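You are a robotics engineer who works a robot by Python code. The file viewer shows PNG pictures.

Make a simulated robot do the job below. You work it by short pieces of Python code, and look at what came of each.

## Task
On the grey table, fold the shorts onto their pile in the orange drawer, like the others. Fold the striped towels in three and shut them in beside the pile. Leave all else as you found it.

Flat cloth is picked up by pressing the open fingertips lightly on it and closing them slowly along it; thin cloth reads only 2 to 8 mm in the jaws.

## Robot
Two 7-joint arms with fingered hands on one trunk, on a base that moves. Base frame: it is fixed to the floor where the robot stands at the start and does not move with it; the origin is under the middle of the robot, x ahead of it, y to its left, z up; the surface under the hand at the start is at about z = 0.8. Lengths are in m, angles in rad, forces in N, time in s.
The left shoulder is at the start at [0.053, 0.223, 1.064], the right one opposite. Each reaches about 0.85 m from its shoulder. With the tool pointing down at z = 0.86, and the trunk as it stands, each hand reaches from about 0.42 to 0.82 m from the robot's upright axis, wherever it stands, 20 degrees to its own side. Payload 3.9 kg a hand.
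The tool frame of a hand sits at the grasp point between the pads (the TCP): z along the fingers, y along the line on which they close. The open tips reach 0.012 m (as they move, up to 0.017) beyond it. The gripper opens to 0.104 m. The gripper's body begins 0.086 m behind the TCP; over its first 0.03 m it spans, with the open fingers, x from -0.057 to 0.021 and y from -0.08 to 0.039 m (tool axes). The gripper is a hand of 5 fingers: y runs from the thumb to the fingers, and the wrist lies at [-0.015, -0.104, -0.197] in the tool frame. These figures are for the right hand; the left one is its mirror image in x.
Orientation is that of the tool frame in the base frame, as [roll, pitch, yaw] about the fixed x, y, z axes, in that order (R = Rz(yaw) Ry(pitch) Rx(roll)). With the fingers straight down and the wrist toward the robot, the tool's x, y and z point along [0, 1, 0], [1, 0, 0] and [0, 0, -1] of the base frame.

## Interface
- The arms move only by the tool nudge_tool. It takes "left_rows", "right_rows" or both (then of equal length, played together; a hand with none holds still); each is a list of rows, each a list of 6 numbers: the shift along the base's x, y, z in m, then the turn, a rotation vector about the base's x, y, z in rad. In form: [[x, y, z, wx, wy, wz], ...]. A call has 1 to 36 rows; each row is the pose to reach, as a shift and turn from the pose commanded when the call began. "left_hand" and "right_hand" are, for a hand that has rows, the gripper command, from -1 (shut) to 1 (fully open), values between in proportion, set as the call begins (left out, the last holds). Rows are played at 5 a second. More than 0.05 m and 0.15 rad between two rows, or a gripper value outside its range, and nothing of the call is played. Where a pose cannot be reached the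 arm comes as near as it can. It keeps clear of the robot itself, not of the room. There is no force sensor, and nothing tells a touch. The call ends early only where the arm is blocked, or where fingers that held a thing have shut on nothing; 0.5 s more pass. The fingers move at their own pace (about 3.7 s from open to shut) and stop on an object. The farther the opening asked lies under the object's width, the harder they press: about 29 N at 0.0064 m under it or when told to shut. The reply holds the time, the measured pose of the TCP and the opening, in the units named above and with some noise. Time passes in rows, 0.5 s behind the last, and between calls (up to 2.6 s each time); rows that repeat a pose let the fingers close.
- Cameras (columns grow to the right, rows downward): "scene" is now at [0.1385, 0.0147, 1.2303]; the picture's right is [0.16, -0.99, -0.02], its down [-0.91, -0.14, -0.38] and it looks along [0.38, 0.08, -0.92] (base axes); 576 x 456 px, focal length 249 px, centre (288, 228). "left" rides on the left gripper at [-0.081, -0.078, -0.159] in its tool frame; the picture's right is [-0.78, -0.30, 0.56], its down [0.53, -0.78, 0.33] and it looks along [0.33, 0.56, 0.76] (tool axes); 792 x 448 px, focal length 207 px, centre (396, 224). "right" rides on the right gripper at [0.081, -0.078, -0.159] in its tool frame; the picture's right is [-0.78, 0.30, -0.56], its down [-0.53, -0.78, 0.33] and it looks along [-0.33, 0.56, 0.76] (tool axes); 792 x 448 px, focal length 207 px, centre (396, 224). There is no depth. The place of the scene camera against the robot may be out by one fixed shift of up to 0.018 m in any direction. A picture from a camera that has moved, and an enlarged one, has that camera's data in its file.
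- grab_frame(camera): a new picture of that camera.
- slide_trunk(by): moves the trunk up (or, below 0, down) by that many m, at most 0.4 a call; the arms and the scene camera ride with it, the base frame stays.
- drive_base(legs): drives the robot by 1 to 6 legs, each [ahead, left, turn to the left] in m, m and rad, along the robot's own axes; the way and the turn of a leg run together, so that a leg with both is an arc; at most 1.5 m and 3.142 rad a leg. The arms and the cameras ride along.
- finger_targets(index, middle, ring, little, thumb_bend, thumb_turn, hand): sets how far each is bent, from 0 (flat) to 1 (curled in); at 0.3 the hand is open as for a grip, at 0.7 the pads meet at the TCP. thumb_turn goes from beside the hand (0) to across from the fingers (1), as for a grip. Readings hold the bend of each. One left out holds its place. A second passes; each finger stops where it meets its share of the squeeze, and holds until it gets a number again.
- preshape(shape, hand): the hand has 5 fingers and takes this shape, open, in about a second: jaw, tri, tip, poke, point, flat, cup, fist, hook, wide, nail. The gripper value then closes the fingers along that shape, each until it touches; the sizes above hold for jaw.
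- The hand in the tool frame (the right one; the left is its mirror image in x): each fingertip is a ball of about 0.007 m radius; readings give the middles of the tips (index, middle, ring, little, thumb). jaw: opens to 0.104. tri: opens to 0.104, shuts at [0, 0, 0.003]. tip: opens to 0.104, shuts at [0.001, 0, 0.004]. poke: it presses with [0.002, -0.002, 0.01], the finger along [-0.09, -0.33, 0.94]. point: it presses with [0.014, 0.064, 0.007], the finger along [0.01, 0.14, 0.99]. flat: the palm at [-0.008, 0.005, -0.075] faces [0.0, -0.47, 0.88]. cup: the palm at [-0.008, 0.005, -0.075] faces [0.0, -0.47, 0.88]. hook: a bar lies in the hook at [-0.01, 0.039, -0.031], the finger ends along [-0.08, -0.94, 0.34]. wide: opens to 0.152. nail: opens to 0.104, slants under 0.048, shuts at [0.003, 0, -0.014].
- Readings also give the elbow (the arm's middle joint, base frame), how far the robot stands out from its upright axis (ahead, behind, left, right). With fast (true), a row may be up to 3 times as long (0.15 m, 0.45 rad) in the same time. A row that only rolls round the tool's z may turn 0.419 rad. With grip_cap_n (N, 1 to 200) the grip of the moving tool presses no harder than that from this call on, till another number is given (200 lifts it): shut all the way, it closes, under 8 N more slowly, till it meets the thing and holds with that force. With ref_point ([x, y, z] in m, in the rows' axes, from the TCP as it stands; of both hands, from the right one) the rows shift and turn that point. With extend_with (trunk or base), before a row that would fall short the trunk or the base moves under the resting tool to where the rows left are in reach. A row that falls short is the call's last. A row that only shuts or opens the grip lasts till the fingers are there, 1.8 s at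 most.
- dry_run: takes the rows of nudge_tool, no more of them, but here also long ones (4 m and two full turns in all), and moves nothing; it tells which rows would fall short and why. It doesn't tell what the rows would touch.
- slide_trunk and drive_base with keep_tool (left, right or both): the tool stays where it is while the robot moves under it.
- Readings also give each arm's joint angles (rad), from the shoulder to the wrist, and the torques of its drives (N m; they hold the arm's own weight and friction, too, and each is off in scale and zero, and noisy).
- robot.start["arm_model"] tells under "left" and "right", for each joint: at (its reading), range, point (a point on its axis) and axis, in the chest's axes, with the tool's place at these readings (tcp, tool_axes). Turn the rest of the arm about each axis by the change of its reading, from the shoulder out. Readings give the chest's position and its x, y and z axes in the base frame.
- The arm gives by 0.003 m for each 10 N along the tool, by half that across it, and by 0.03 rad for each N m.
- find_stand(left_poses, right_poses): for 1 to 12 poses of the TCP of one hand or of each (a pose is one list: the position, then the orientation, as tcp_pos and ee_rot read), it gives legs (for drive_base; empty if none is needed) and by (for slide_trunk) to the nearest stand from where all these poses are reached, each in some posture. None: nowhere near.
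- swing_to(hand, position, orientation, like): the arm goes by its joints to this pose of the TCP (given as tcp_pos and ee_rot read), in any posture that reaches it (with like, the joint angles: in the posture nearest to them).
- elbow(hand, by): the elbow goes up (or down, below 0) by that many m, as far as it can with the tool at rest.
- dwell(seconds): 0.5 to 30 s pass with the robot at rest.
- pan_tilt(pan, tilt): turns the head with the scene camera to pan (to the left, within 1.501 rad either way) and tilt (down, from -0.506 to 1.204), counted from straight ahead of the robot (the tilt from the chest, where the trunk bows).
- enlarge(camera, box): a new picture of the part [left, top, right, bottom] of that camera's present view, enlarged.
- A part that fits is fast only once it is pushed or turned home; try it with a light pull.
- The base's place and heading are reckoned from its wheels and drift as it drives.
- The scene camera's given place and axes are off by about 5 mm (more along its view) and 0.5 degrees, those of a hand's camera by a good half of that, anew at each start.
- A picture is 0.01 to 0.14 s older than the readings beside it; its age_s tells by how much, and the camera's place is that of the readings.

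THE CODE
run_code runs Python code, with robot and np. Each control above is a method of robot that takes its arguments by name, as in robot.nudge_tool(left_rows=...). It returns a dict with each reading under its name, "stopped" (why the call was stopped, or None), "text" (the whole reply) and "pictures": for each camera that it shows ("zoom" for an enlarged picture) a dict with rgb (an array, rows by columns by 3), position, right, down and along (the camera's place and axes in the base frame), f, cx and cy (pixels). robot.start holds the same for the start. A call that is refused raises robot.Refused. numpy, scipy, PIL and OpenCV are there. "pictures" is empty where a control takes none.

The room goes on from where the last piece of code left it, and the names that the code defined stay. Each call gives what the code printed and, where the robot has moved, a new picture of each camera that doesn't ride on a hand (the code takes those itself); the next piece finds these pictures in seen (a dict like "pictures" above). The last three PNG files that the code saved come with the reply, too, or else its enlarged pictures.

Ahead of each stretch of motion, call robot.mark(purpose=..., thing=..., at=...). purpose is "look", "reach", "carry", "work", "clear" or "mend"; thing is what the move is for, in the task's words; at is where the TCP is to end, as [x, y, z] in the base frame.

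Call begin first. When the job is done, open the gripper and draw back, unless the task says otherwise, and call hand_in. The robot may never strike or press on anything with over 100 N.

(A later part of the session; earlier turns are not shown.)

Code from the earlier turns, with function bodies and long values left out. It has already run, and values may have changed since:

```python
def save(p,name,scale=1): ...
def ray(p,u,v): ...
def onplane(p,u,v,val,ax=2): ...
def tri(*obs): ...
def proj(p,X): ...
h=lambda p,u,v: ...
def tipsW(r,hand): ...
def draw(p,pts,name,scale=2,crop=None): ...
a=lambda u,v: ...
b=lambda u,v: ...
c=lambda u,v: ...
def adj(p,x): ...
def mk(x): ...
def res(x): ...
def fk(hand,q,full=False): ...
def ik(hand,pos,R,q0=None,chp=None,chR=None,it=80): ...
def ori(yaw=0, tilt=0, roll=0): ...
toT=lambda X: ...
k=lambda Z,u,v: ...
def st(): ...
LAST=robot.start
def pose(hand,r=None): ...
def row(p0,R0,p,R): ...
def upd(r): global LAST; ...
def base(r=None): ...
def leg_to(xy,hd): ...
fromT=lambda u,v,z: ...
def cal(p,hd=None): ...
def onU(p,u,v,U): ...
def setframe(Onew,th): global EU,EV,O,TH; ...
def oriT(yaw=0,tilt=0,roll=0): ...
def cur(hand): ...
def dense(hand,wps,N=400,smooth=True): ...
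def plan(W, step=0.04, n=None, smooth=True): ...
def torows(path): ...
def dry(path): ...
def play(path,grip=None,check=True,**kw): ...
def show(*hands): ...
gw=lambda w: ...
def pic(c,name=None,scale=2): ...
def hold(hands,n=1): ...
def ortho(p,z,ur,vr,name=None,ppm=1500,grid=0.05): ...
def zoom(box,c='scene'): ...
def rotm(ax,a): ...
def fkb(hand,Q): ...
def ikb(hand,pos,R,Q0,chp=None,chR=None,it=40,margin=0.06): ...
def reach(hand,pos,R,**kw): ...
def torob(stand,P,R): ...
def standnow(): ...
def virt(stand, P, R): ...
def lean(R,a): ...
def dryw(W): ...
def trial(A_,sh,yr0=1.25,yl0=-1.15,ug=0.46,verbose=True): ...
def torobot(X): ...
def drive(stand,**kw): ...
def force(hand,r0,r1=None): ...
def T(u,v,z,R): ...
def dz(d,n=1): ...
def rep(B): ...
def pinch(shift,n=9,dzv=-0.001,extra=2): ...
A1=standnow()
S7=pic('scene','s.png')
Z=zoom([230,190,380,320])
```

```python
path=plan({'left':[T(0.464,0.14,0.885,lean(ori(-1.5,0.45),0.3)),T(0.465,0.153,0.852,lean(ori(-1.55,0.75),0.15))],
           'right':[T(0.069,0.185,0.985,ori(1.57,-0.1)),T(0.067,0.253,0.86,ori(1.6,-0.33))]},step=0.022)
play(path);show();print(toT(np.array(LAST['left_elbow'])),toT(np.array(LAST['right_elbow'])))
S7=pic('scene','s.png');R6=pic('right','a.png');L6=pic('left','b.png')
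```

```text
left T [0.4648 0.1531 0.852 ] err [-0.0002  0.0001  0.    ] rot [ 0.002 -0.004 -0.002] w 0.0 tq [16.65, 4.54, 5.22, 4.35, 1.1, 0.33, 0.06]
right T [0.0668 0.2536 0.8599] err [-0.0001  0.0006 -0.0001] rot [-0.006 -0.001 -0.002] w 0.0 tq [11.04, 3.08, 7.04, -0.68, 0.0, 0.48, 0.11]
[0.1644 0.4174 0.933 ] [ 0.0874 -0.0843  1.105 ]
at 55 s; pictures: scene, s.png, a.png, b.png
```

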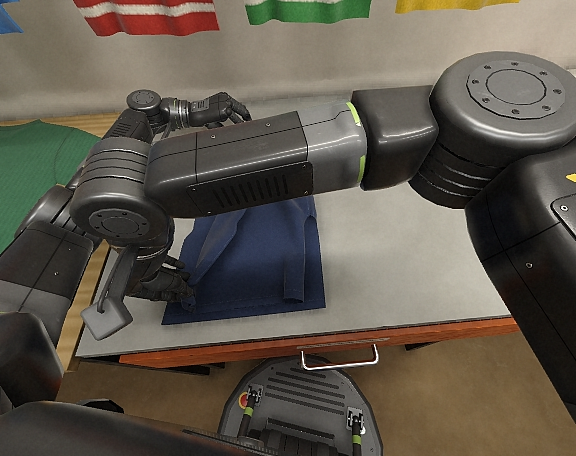

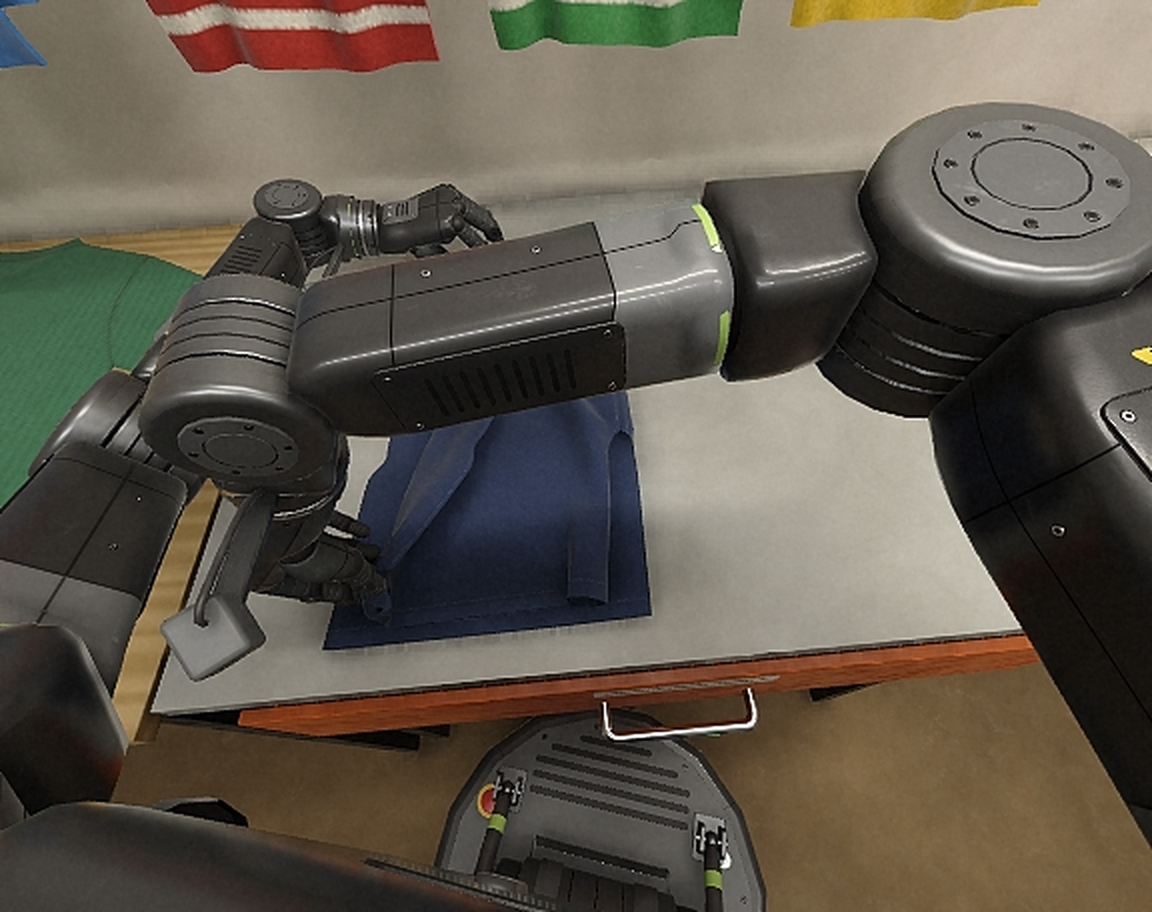

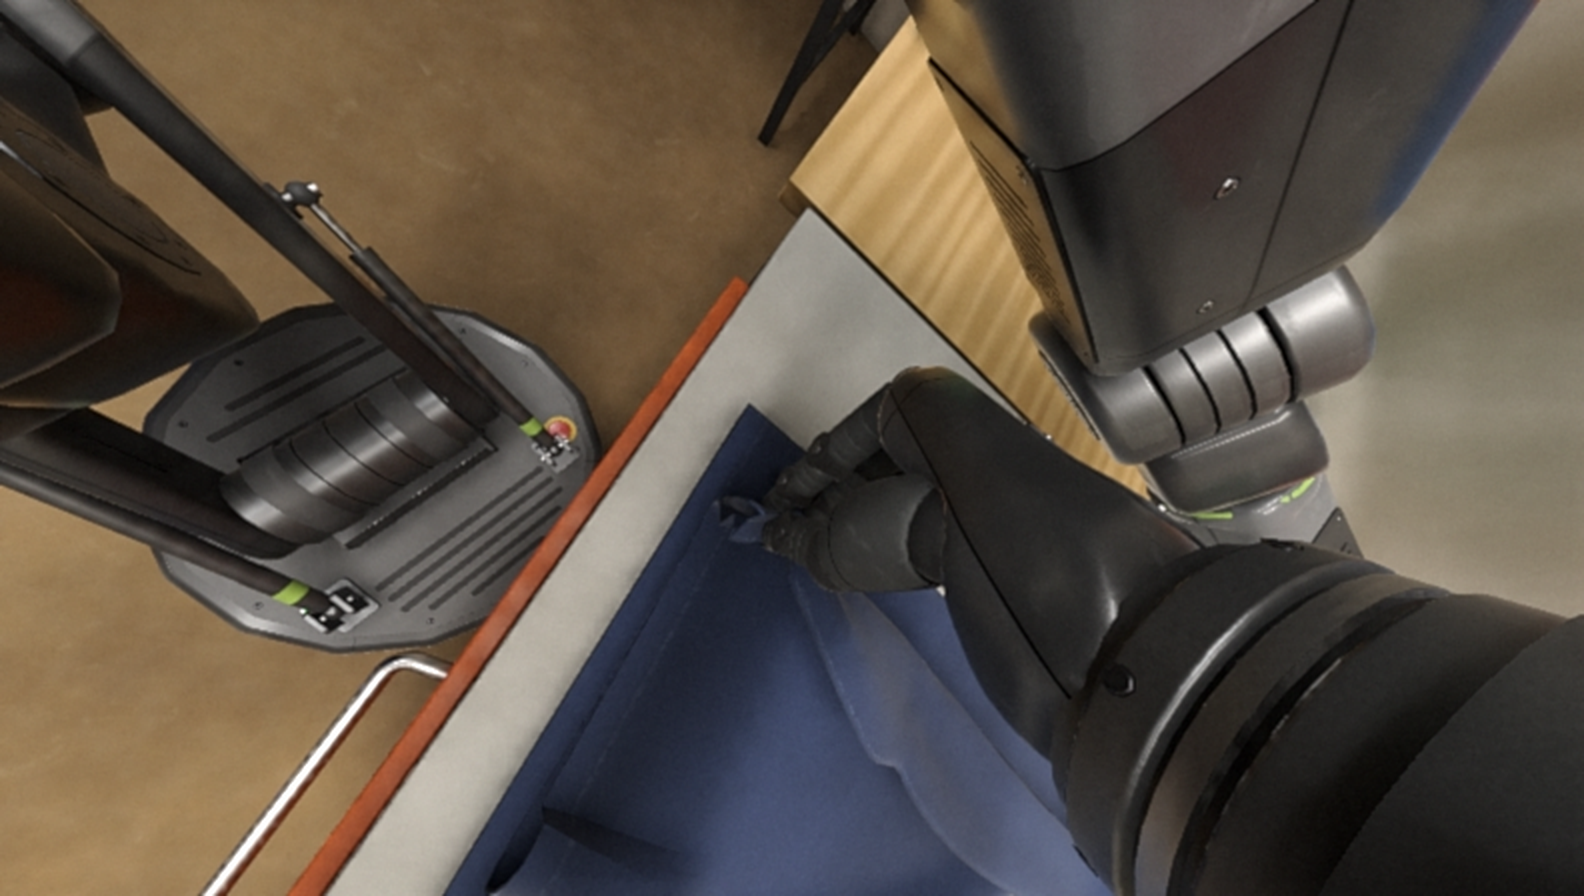

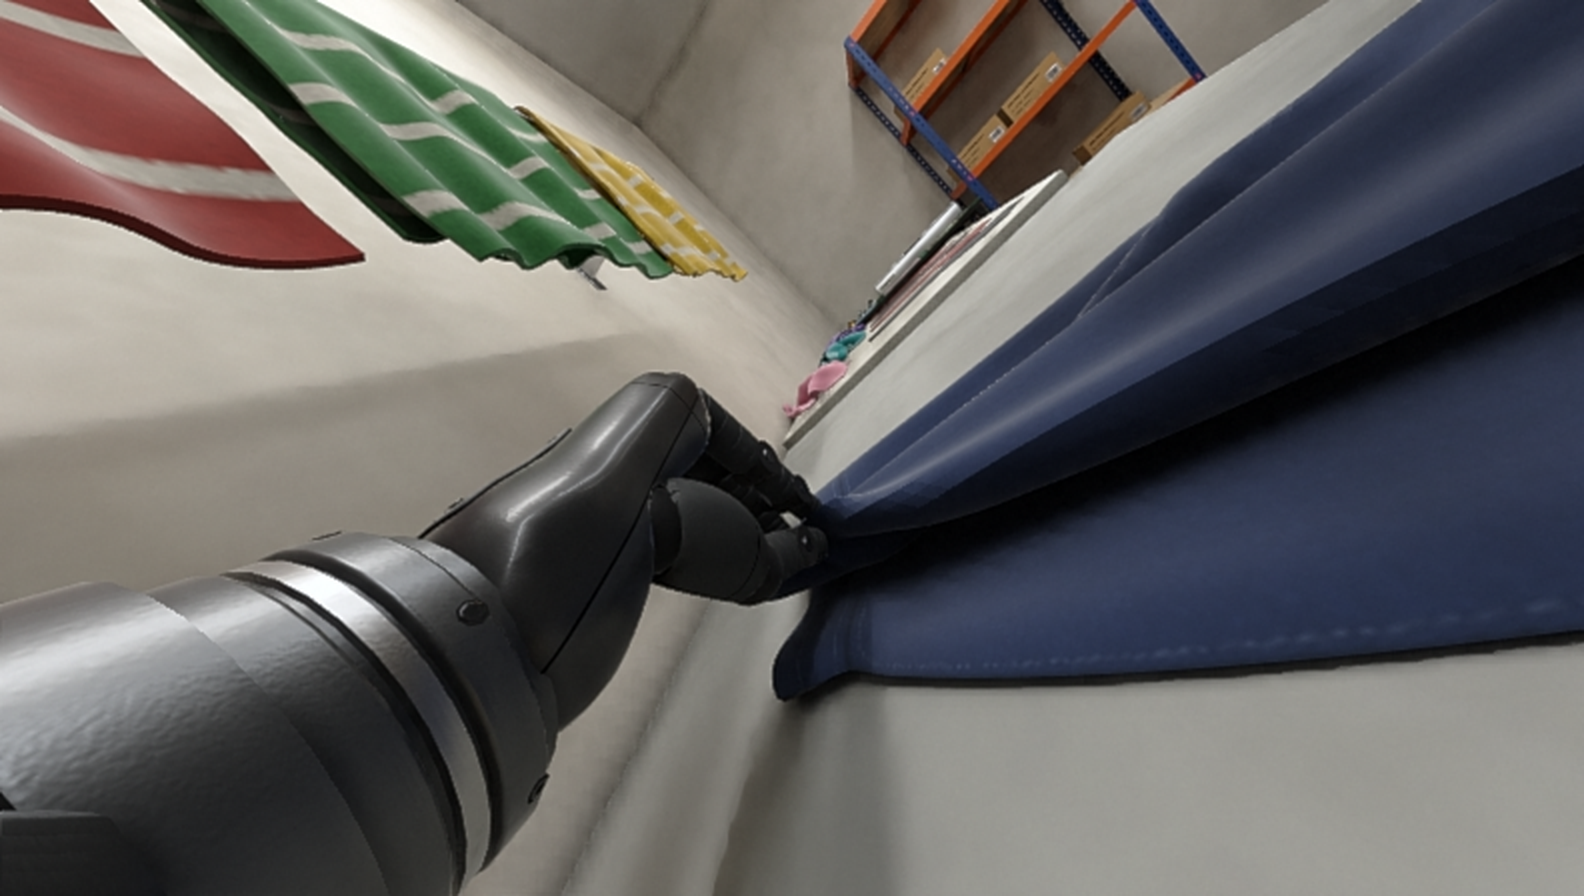

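```python
path=plan({'left':[T(0.463,0.155,0.838,lean(ori(-1.55,0.75),0.15))],'right':[T(0.063,0.254,0.832,ori(1.6,-0.28))]},step=0.012)
play(path)
robot.mark(purpose="clear",thing="shorts",at=list(map(float,fromT(0.08,0.2,0.93))))
pl={h_:[cur(h_)]*2 for h_ in ('left','right')}
p2=plan({'left':[T(0.463,0.175,0.85,lean(ori(-1.55,0.75),0.15))],'right':[T(0.063,0.262,0.845,ori(1.6,-0.26))]},n=4)
play({h_:pl[h_]+p2[h_] for h_ in pl},{'left':gw(0.055),'right':gw(0.055)});show()
R6=pic('right','a.png');L6=pic('left','b.png')
```

```text
left T [0.4628 0.1749 0.8501] err [-0.0002 -0.0001  0.0001] rot [ 0.001 -0.004  0.001] w 0.0554 tq [16.11, 4.17, 4.92, 4.05, 1.09, -0.01, 0.03]
right T [0.0627 0.2629 0.8452] err [-0.0001  0.001   0.0002] rot [-0.002  0.    -0.003] w 0.0554 tq [11.78, 0.62, 7.44, -0.53, 0.01, 0.38, 0.05]
at 59 s; pictures: scene, a.png, b.png
```

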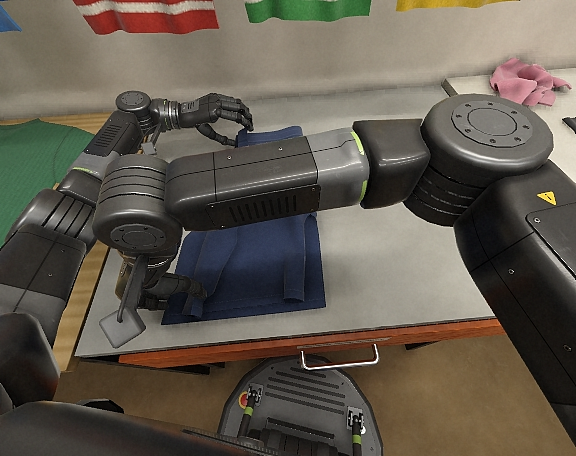

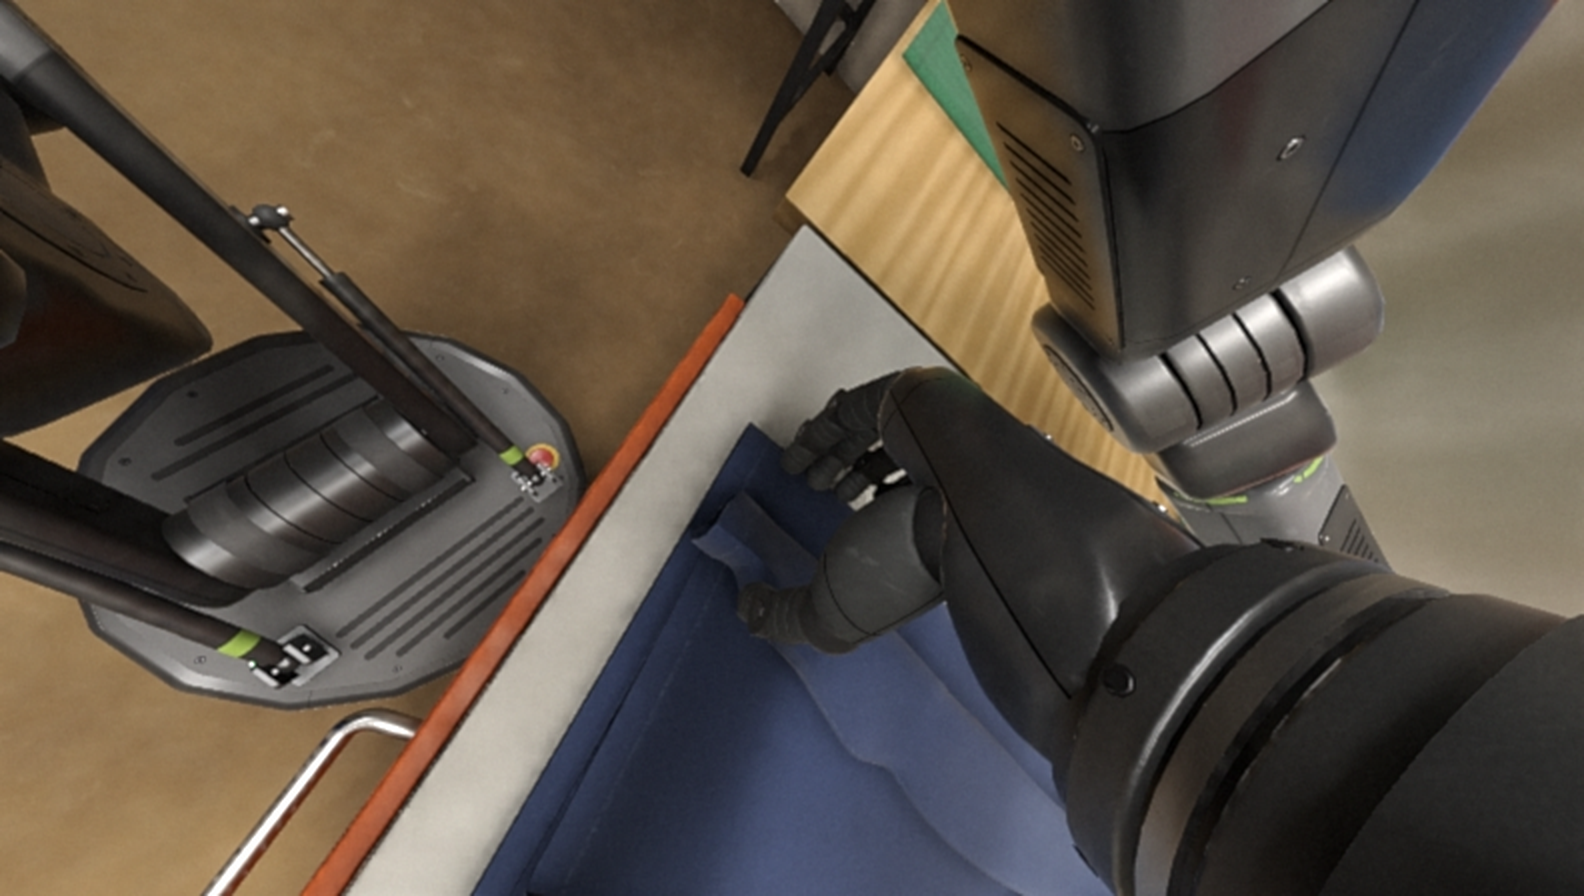

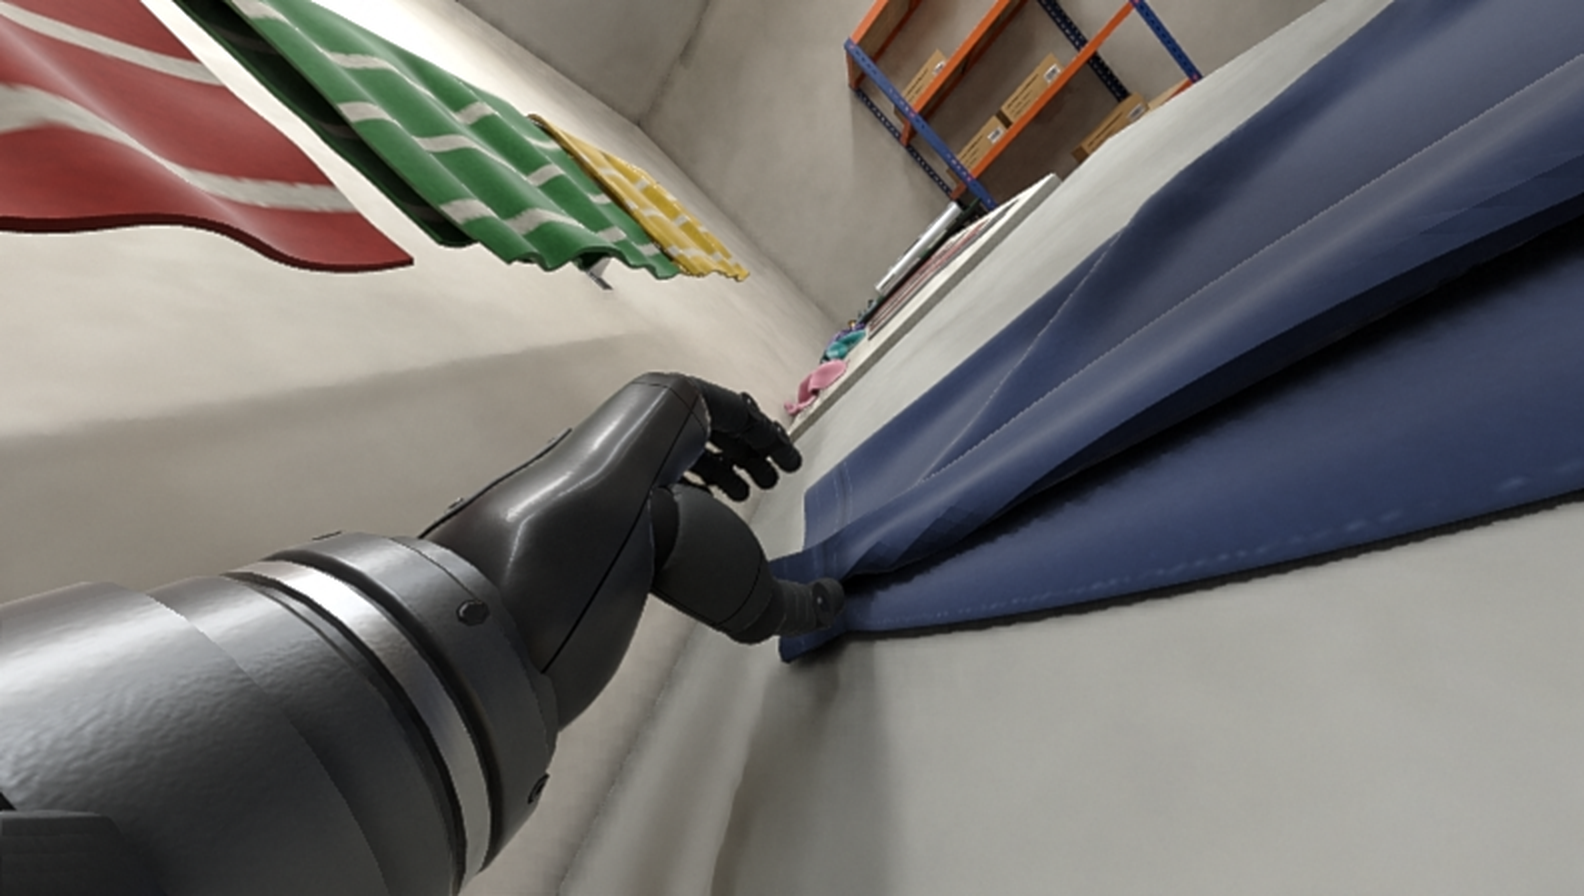

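```python
robot.mark(purpose="clear",thing="shorts",at=list(map(float,fromT(0.10,-0.08,0.90))))
path=plan({'left':[T(0.45,0.215,0.885,lean(ori(-1.5,0.6),0.2)),T(0.37,0.26,0.90,lean(ori(-1.45,0.25),0.15))],
           'right':[T(0.068,0.24,0.895,ori(1.57,-0.15)),T(0.10,-0.06,0.90,ori(1.3,0.0))]},step=0.04)
play(path);show();print(toT(np.array(LAST['left_elbow'])),toT(np.array(LAST['right_elbow'])))
S7=pic('scene');R6=pic('right','a.png');L6=pic('left','b.png')
Z=zoom([140,110,400,335]);ortho(Z,0.812,(-0.02,0.58),(-0.1,0.42),'c.png',1800)
```

```text
left T [0.3694 0.2599 0.9003] err [-0.0006  0.      0.0003] rot [-0.     0.001  0.002] w 0.0554 tq [11.38, 5.6, 7.46, 1.52, 0.67, 0.54, 0.01]
right T [ 0.0992 -0.06    0.9003] err [-0.0008  0.0001  0.0003] rot [ 0.001 -0.001 -0.002] w 0.0554 tq [12.11, 0.84, 5.94, -0.65, 0.2, 0.63, -0.03]
[0.0821 0.5573 1.004 ] [-0.079  -0.4168  1.051 ]
at 61 s; pictures: scene, a.png, b.png, c.png
```

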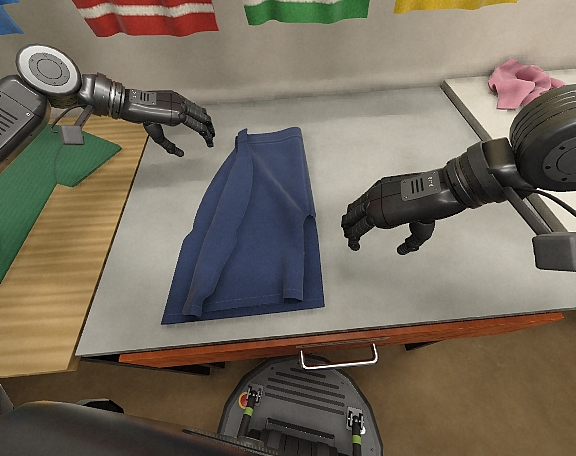

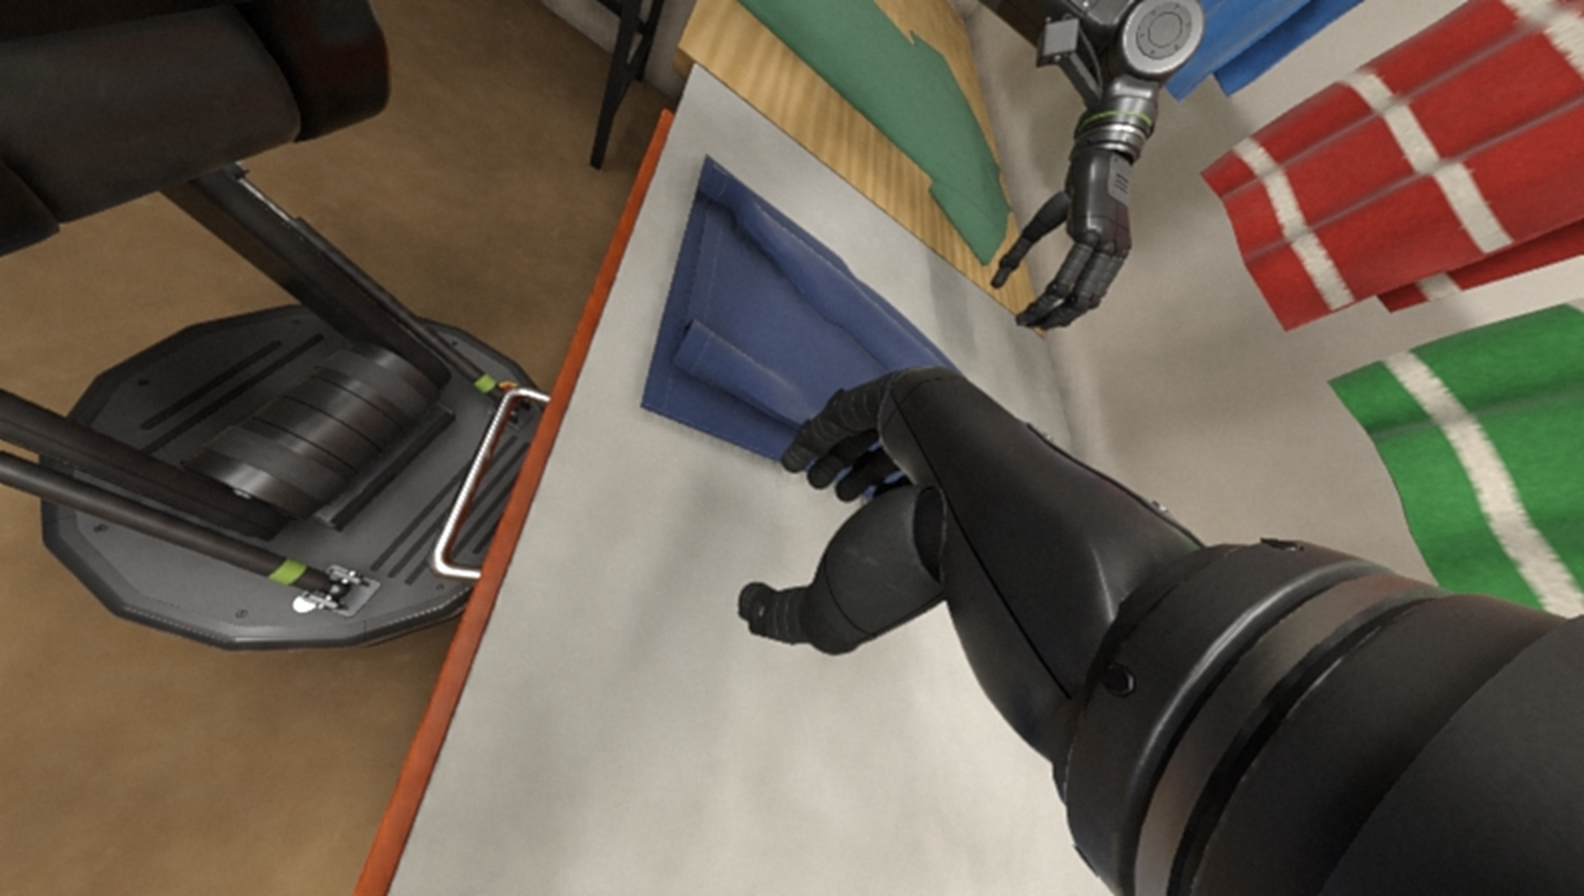

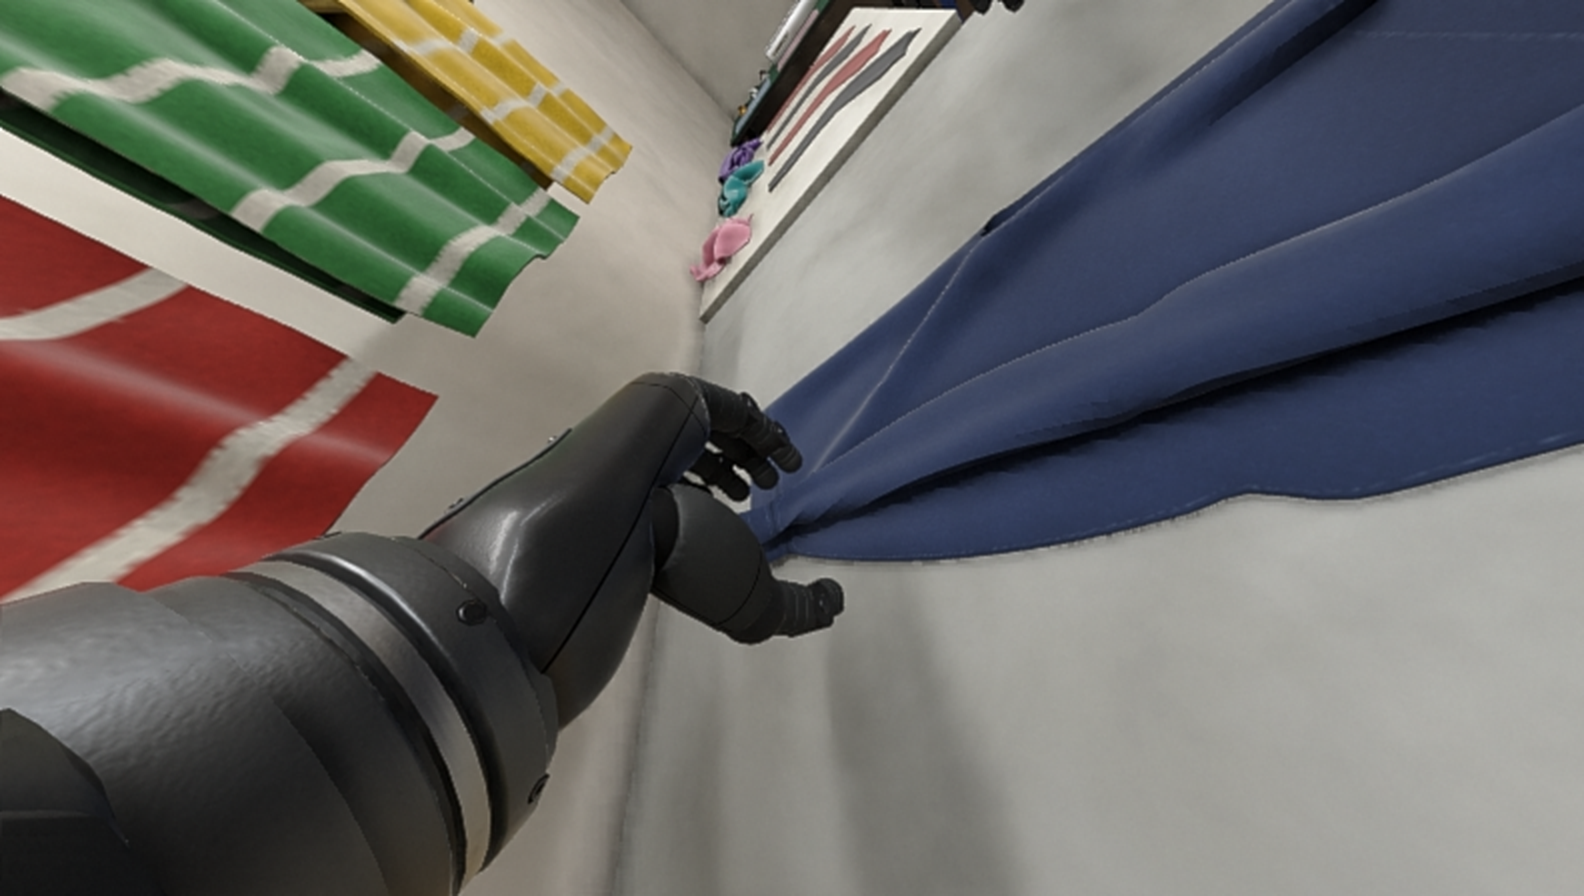

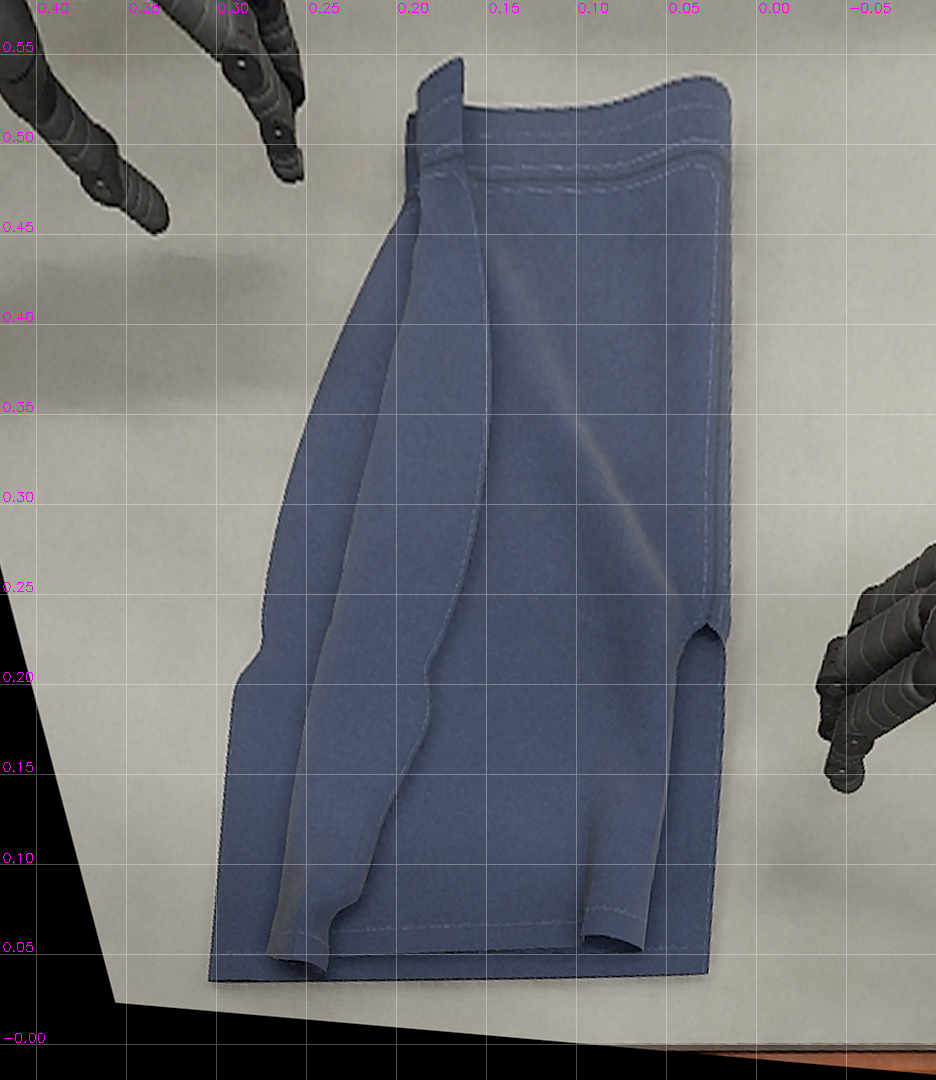

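```python
save(Z,'z1.png',2)
Z1_=zoom([400,80,792,310],'left');save(Z1_,'z2.png',1.8)
Z2_=zoom([300,60,500,240],'right');save(Z2_,'z3.png',1.8)
```

```text
at 61 s; pictures: z1.png, z2.png, z3.png
```

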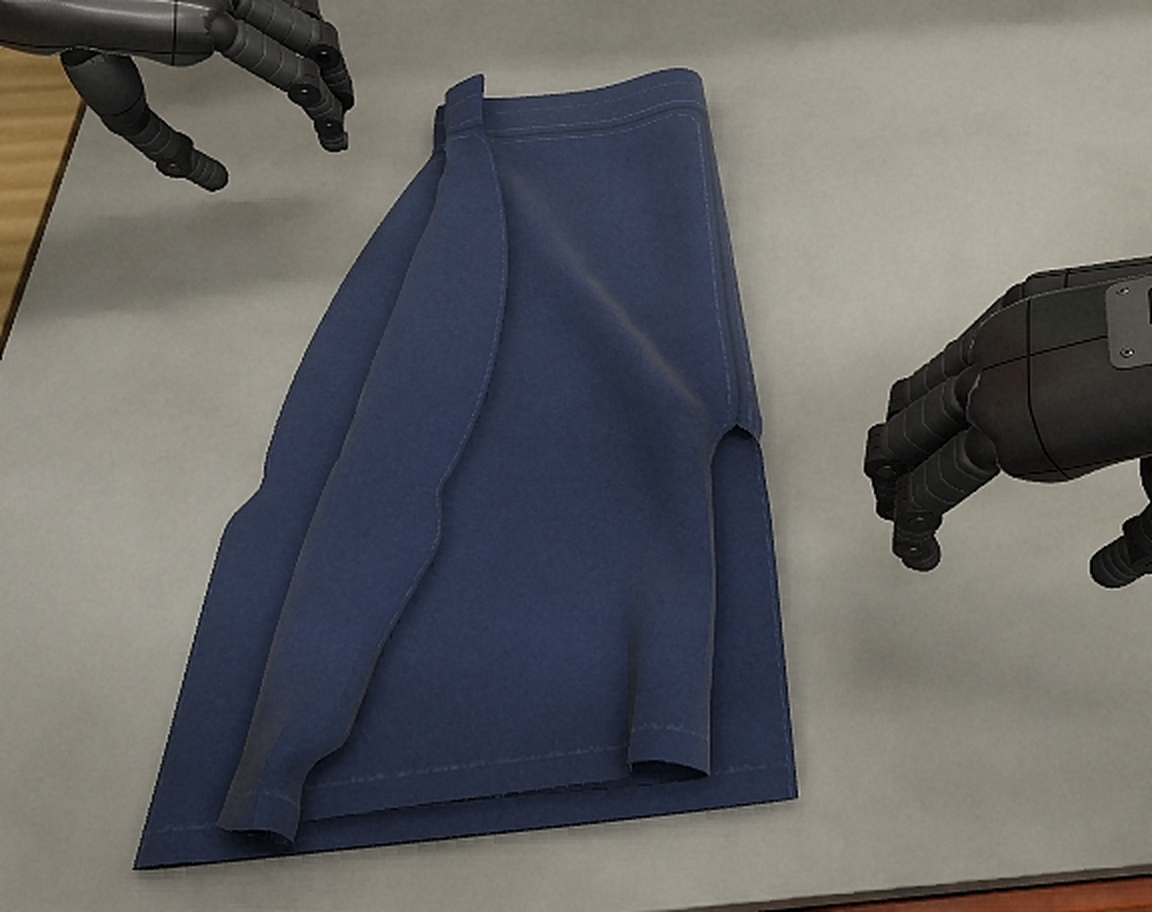

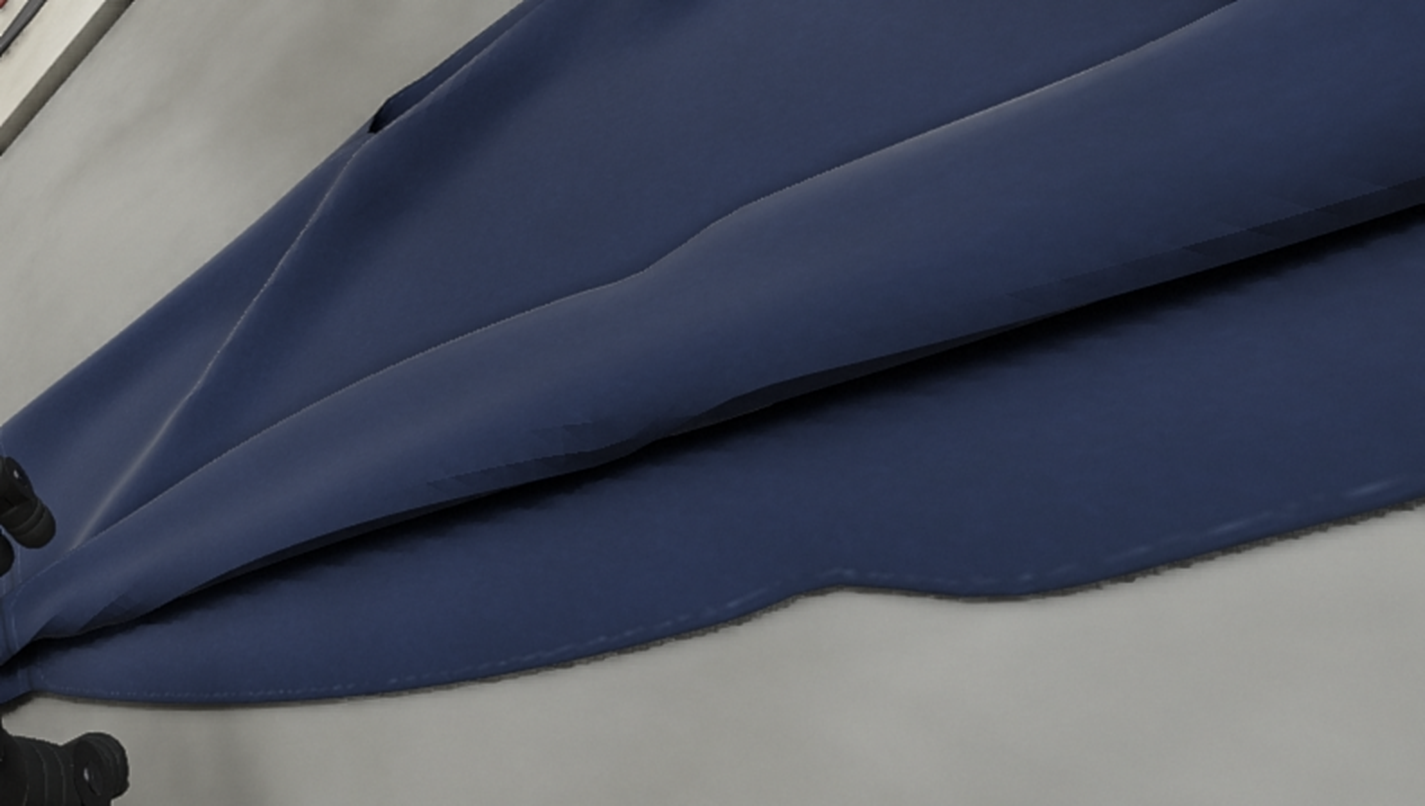

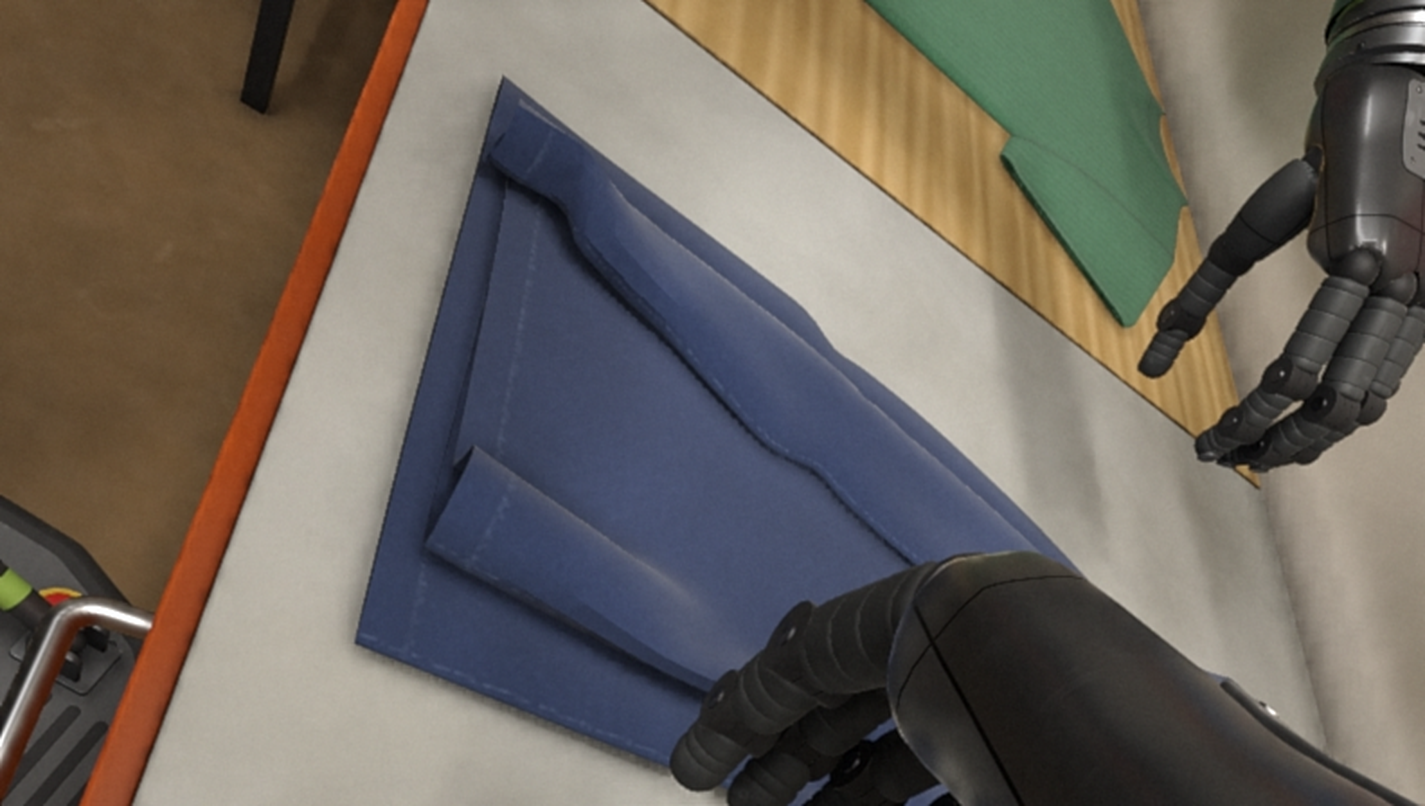

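```python
k8=lambda Z,u,v:(Z,u/1.8,v/1.8)
for n,obs in dict(notch=[h(Z,441,483),k8(Z1_,645,269),k8(Z2_,812,466)],lownotch=[h(Z,262,485),k8(Z1_,838,587),k8(Z2_,833,349)],lowhem=[h(Z,134,869),k8(Z2_,503,76)],lowin=[h(Z,798,797),k8(Z2_,357,642)],
   tophem_in=[h(Z,709,775),k8(Z2_,426,545)],pleat=[h(Z,631,762),k8(Z2_,472,448)],hemcorner=[h(Z,293,845),k8(Z2_,491,160)],stitch=[h(Z,302,782),k8(Z2_,539,206)],crotch=[h(Z,738,425),k8(Z1_,372,131)]).items():
    X,e=tri(*obs);print(n,toT(X),e)
```

```text
notch [0.2071 0.1822 0.8143] [0.004, 0.0016, 0.0026]
lownotch [0.2255 0.2791 0.8033] [0.0018, 0.0013, 0.0006]
lowhem [0.0369 0.3076 0.8056] [0.0, 0.0]
lowin [0.0414 0.0258 0.8051] [0.0002, 0.0002]
tophem_in [0.0524 0.063  0.8113] [0.0002, 0.0002]
pleat [0.0565 0.0956 0.8244] [0.0006, 0.0006]
hemcorner [0.0388 0.2375 0.8166] [0.0008, 0.0008]
stitch [0.064  0.238  0.8113] [0.0015, 0.0015]
crotch [0.231  0.0278 0.8137] [0.0013, 0.0013]
at 61 s; pictures: none, as the robot has not moved
```

```python
def tipPose(hand,u,v,ztip,R,tip=(0.0,0.0585,0.004)):
    # TCP pose that puts the given tool point (a fingertip's middle) 7 mm over ztip
    p=np.array([u,v,ztip+0.007])-R@np.array(tip);return T(*p,R)
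Rk=ori(-1.65,-0.15)
robot.mark(purpose="mend",thing="shorts",at=list(map(float,tipPose('left',0.245,0.22,0.808,Rk)[0])))
path=plan({'left':[tipPose('left',0.255,0.137,0.85,Rk),tipPose('left',0.25,0.135,0.8085,Rk)]},step=0.03)
play(path,{'left':1});show('left');print(tipsW(LAST,'left')[:,2]-0.007,toT(np.array(LAST['left_elbow'])))
L6=pic('left','b.png')
```

```text
left T [0.2546 0.1918 0.8285] err [ 0.0001 -0.0003  0.0003] rot [-0.001  0.    -0.001] w 0.0948 tq [11.31, 3.06, 6.96, 1.49, 0.26, 0.47, 0.0]
[0.81   0.8082 0.8119 0.8315 0.8289] [0.1201 0.5203 0.99  ]
at 64 s; pictures: scene, b.png
```

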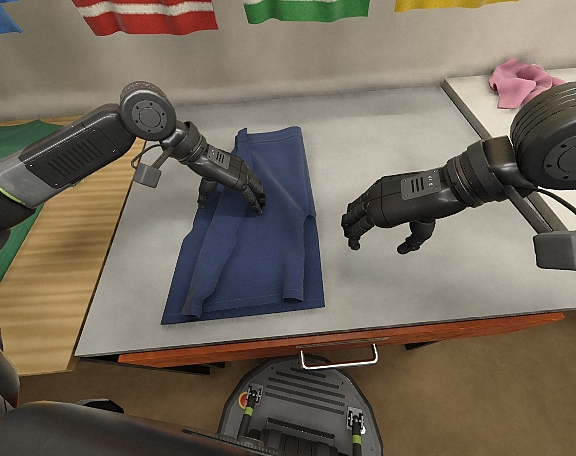

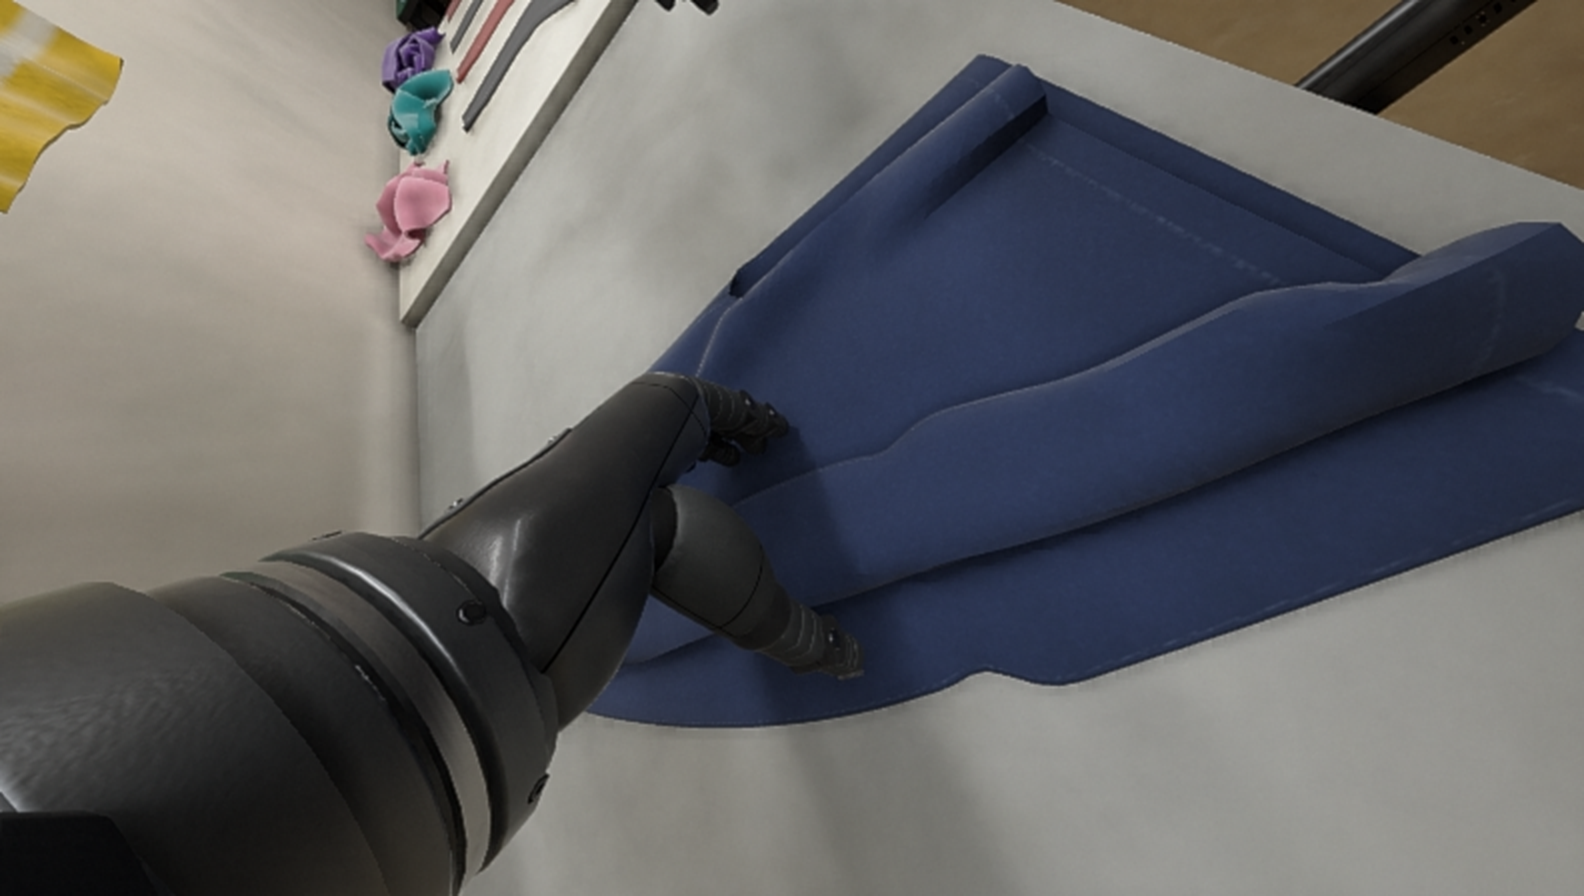

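```python
play(plan({'left':[tipPose('left',0.255,0.215,0.8085,Rk)]},step=0.016));show('left')
L6=pic('left','b.png');Z=zoom([140,110,400,335]);save(Z,'z1.png',1.8)
```

```text
left T [0.2598 0.2723 0.8285] err [0.0003 0.0002 0.0003] rot [-0.003  0.001 -0.001] w 0.0948 tq [10.02, 4.88, 6.71, 1.19, 0.21, 0.27, 0.09]
at 69 s; pictures: scene, b.png, z1.png
```

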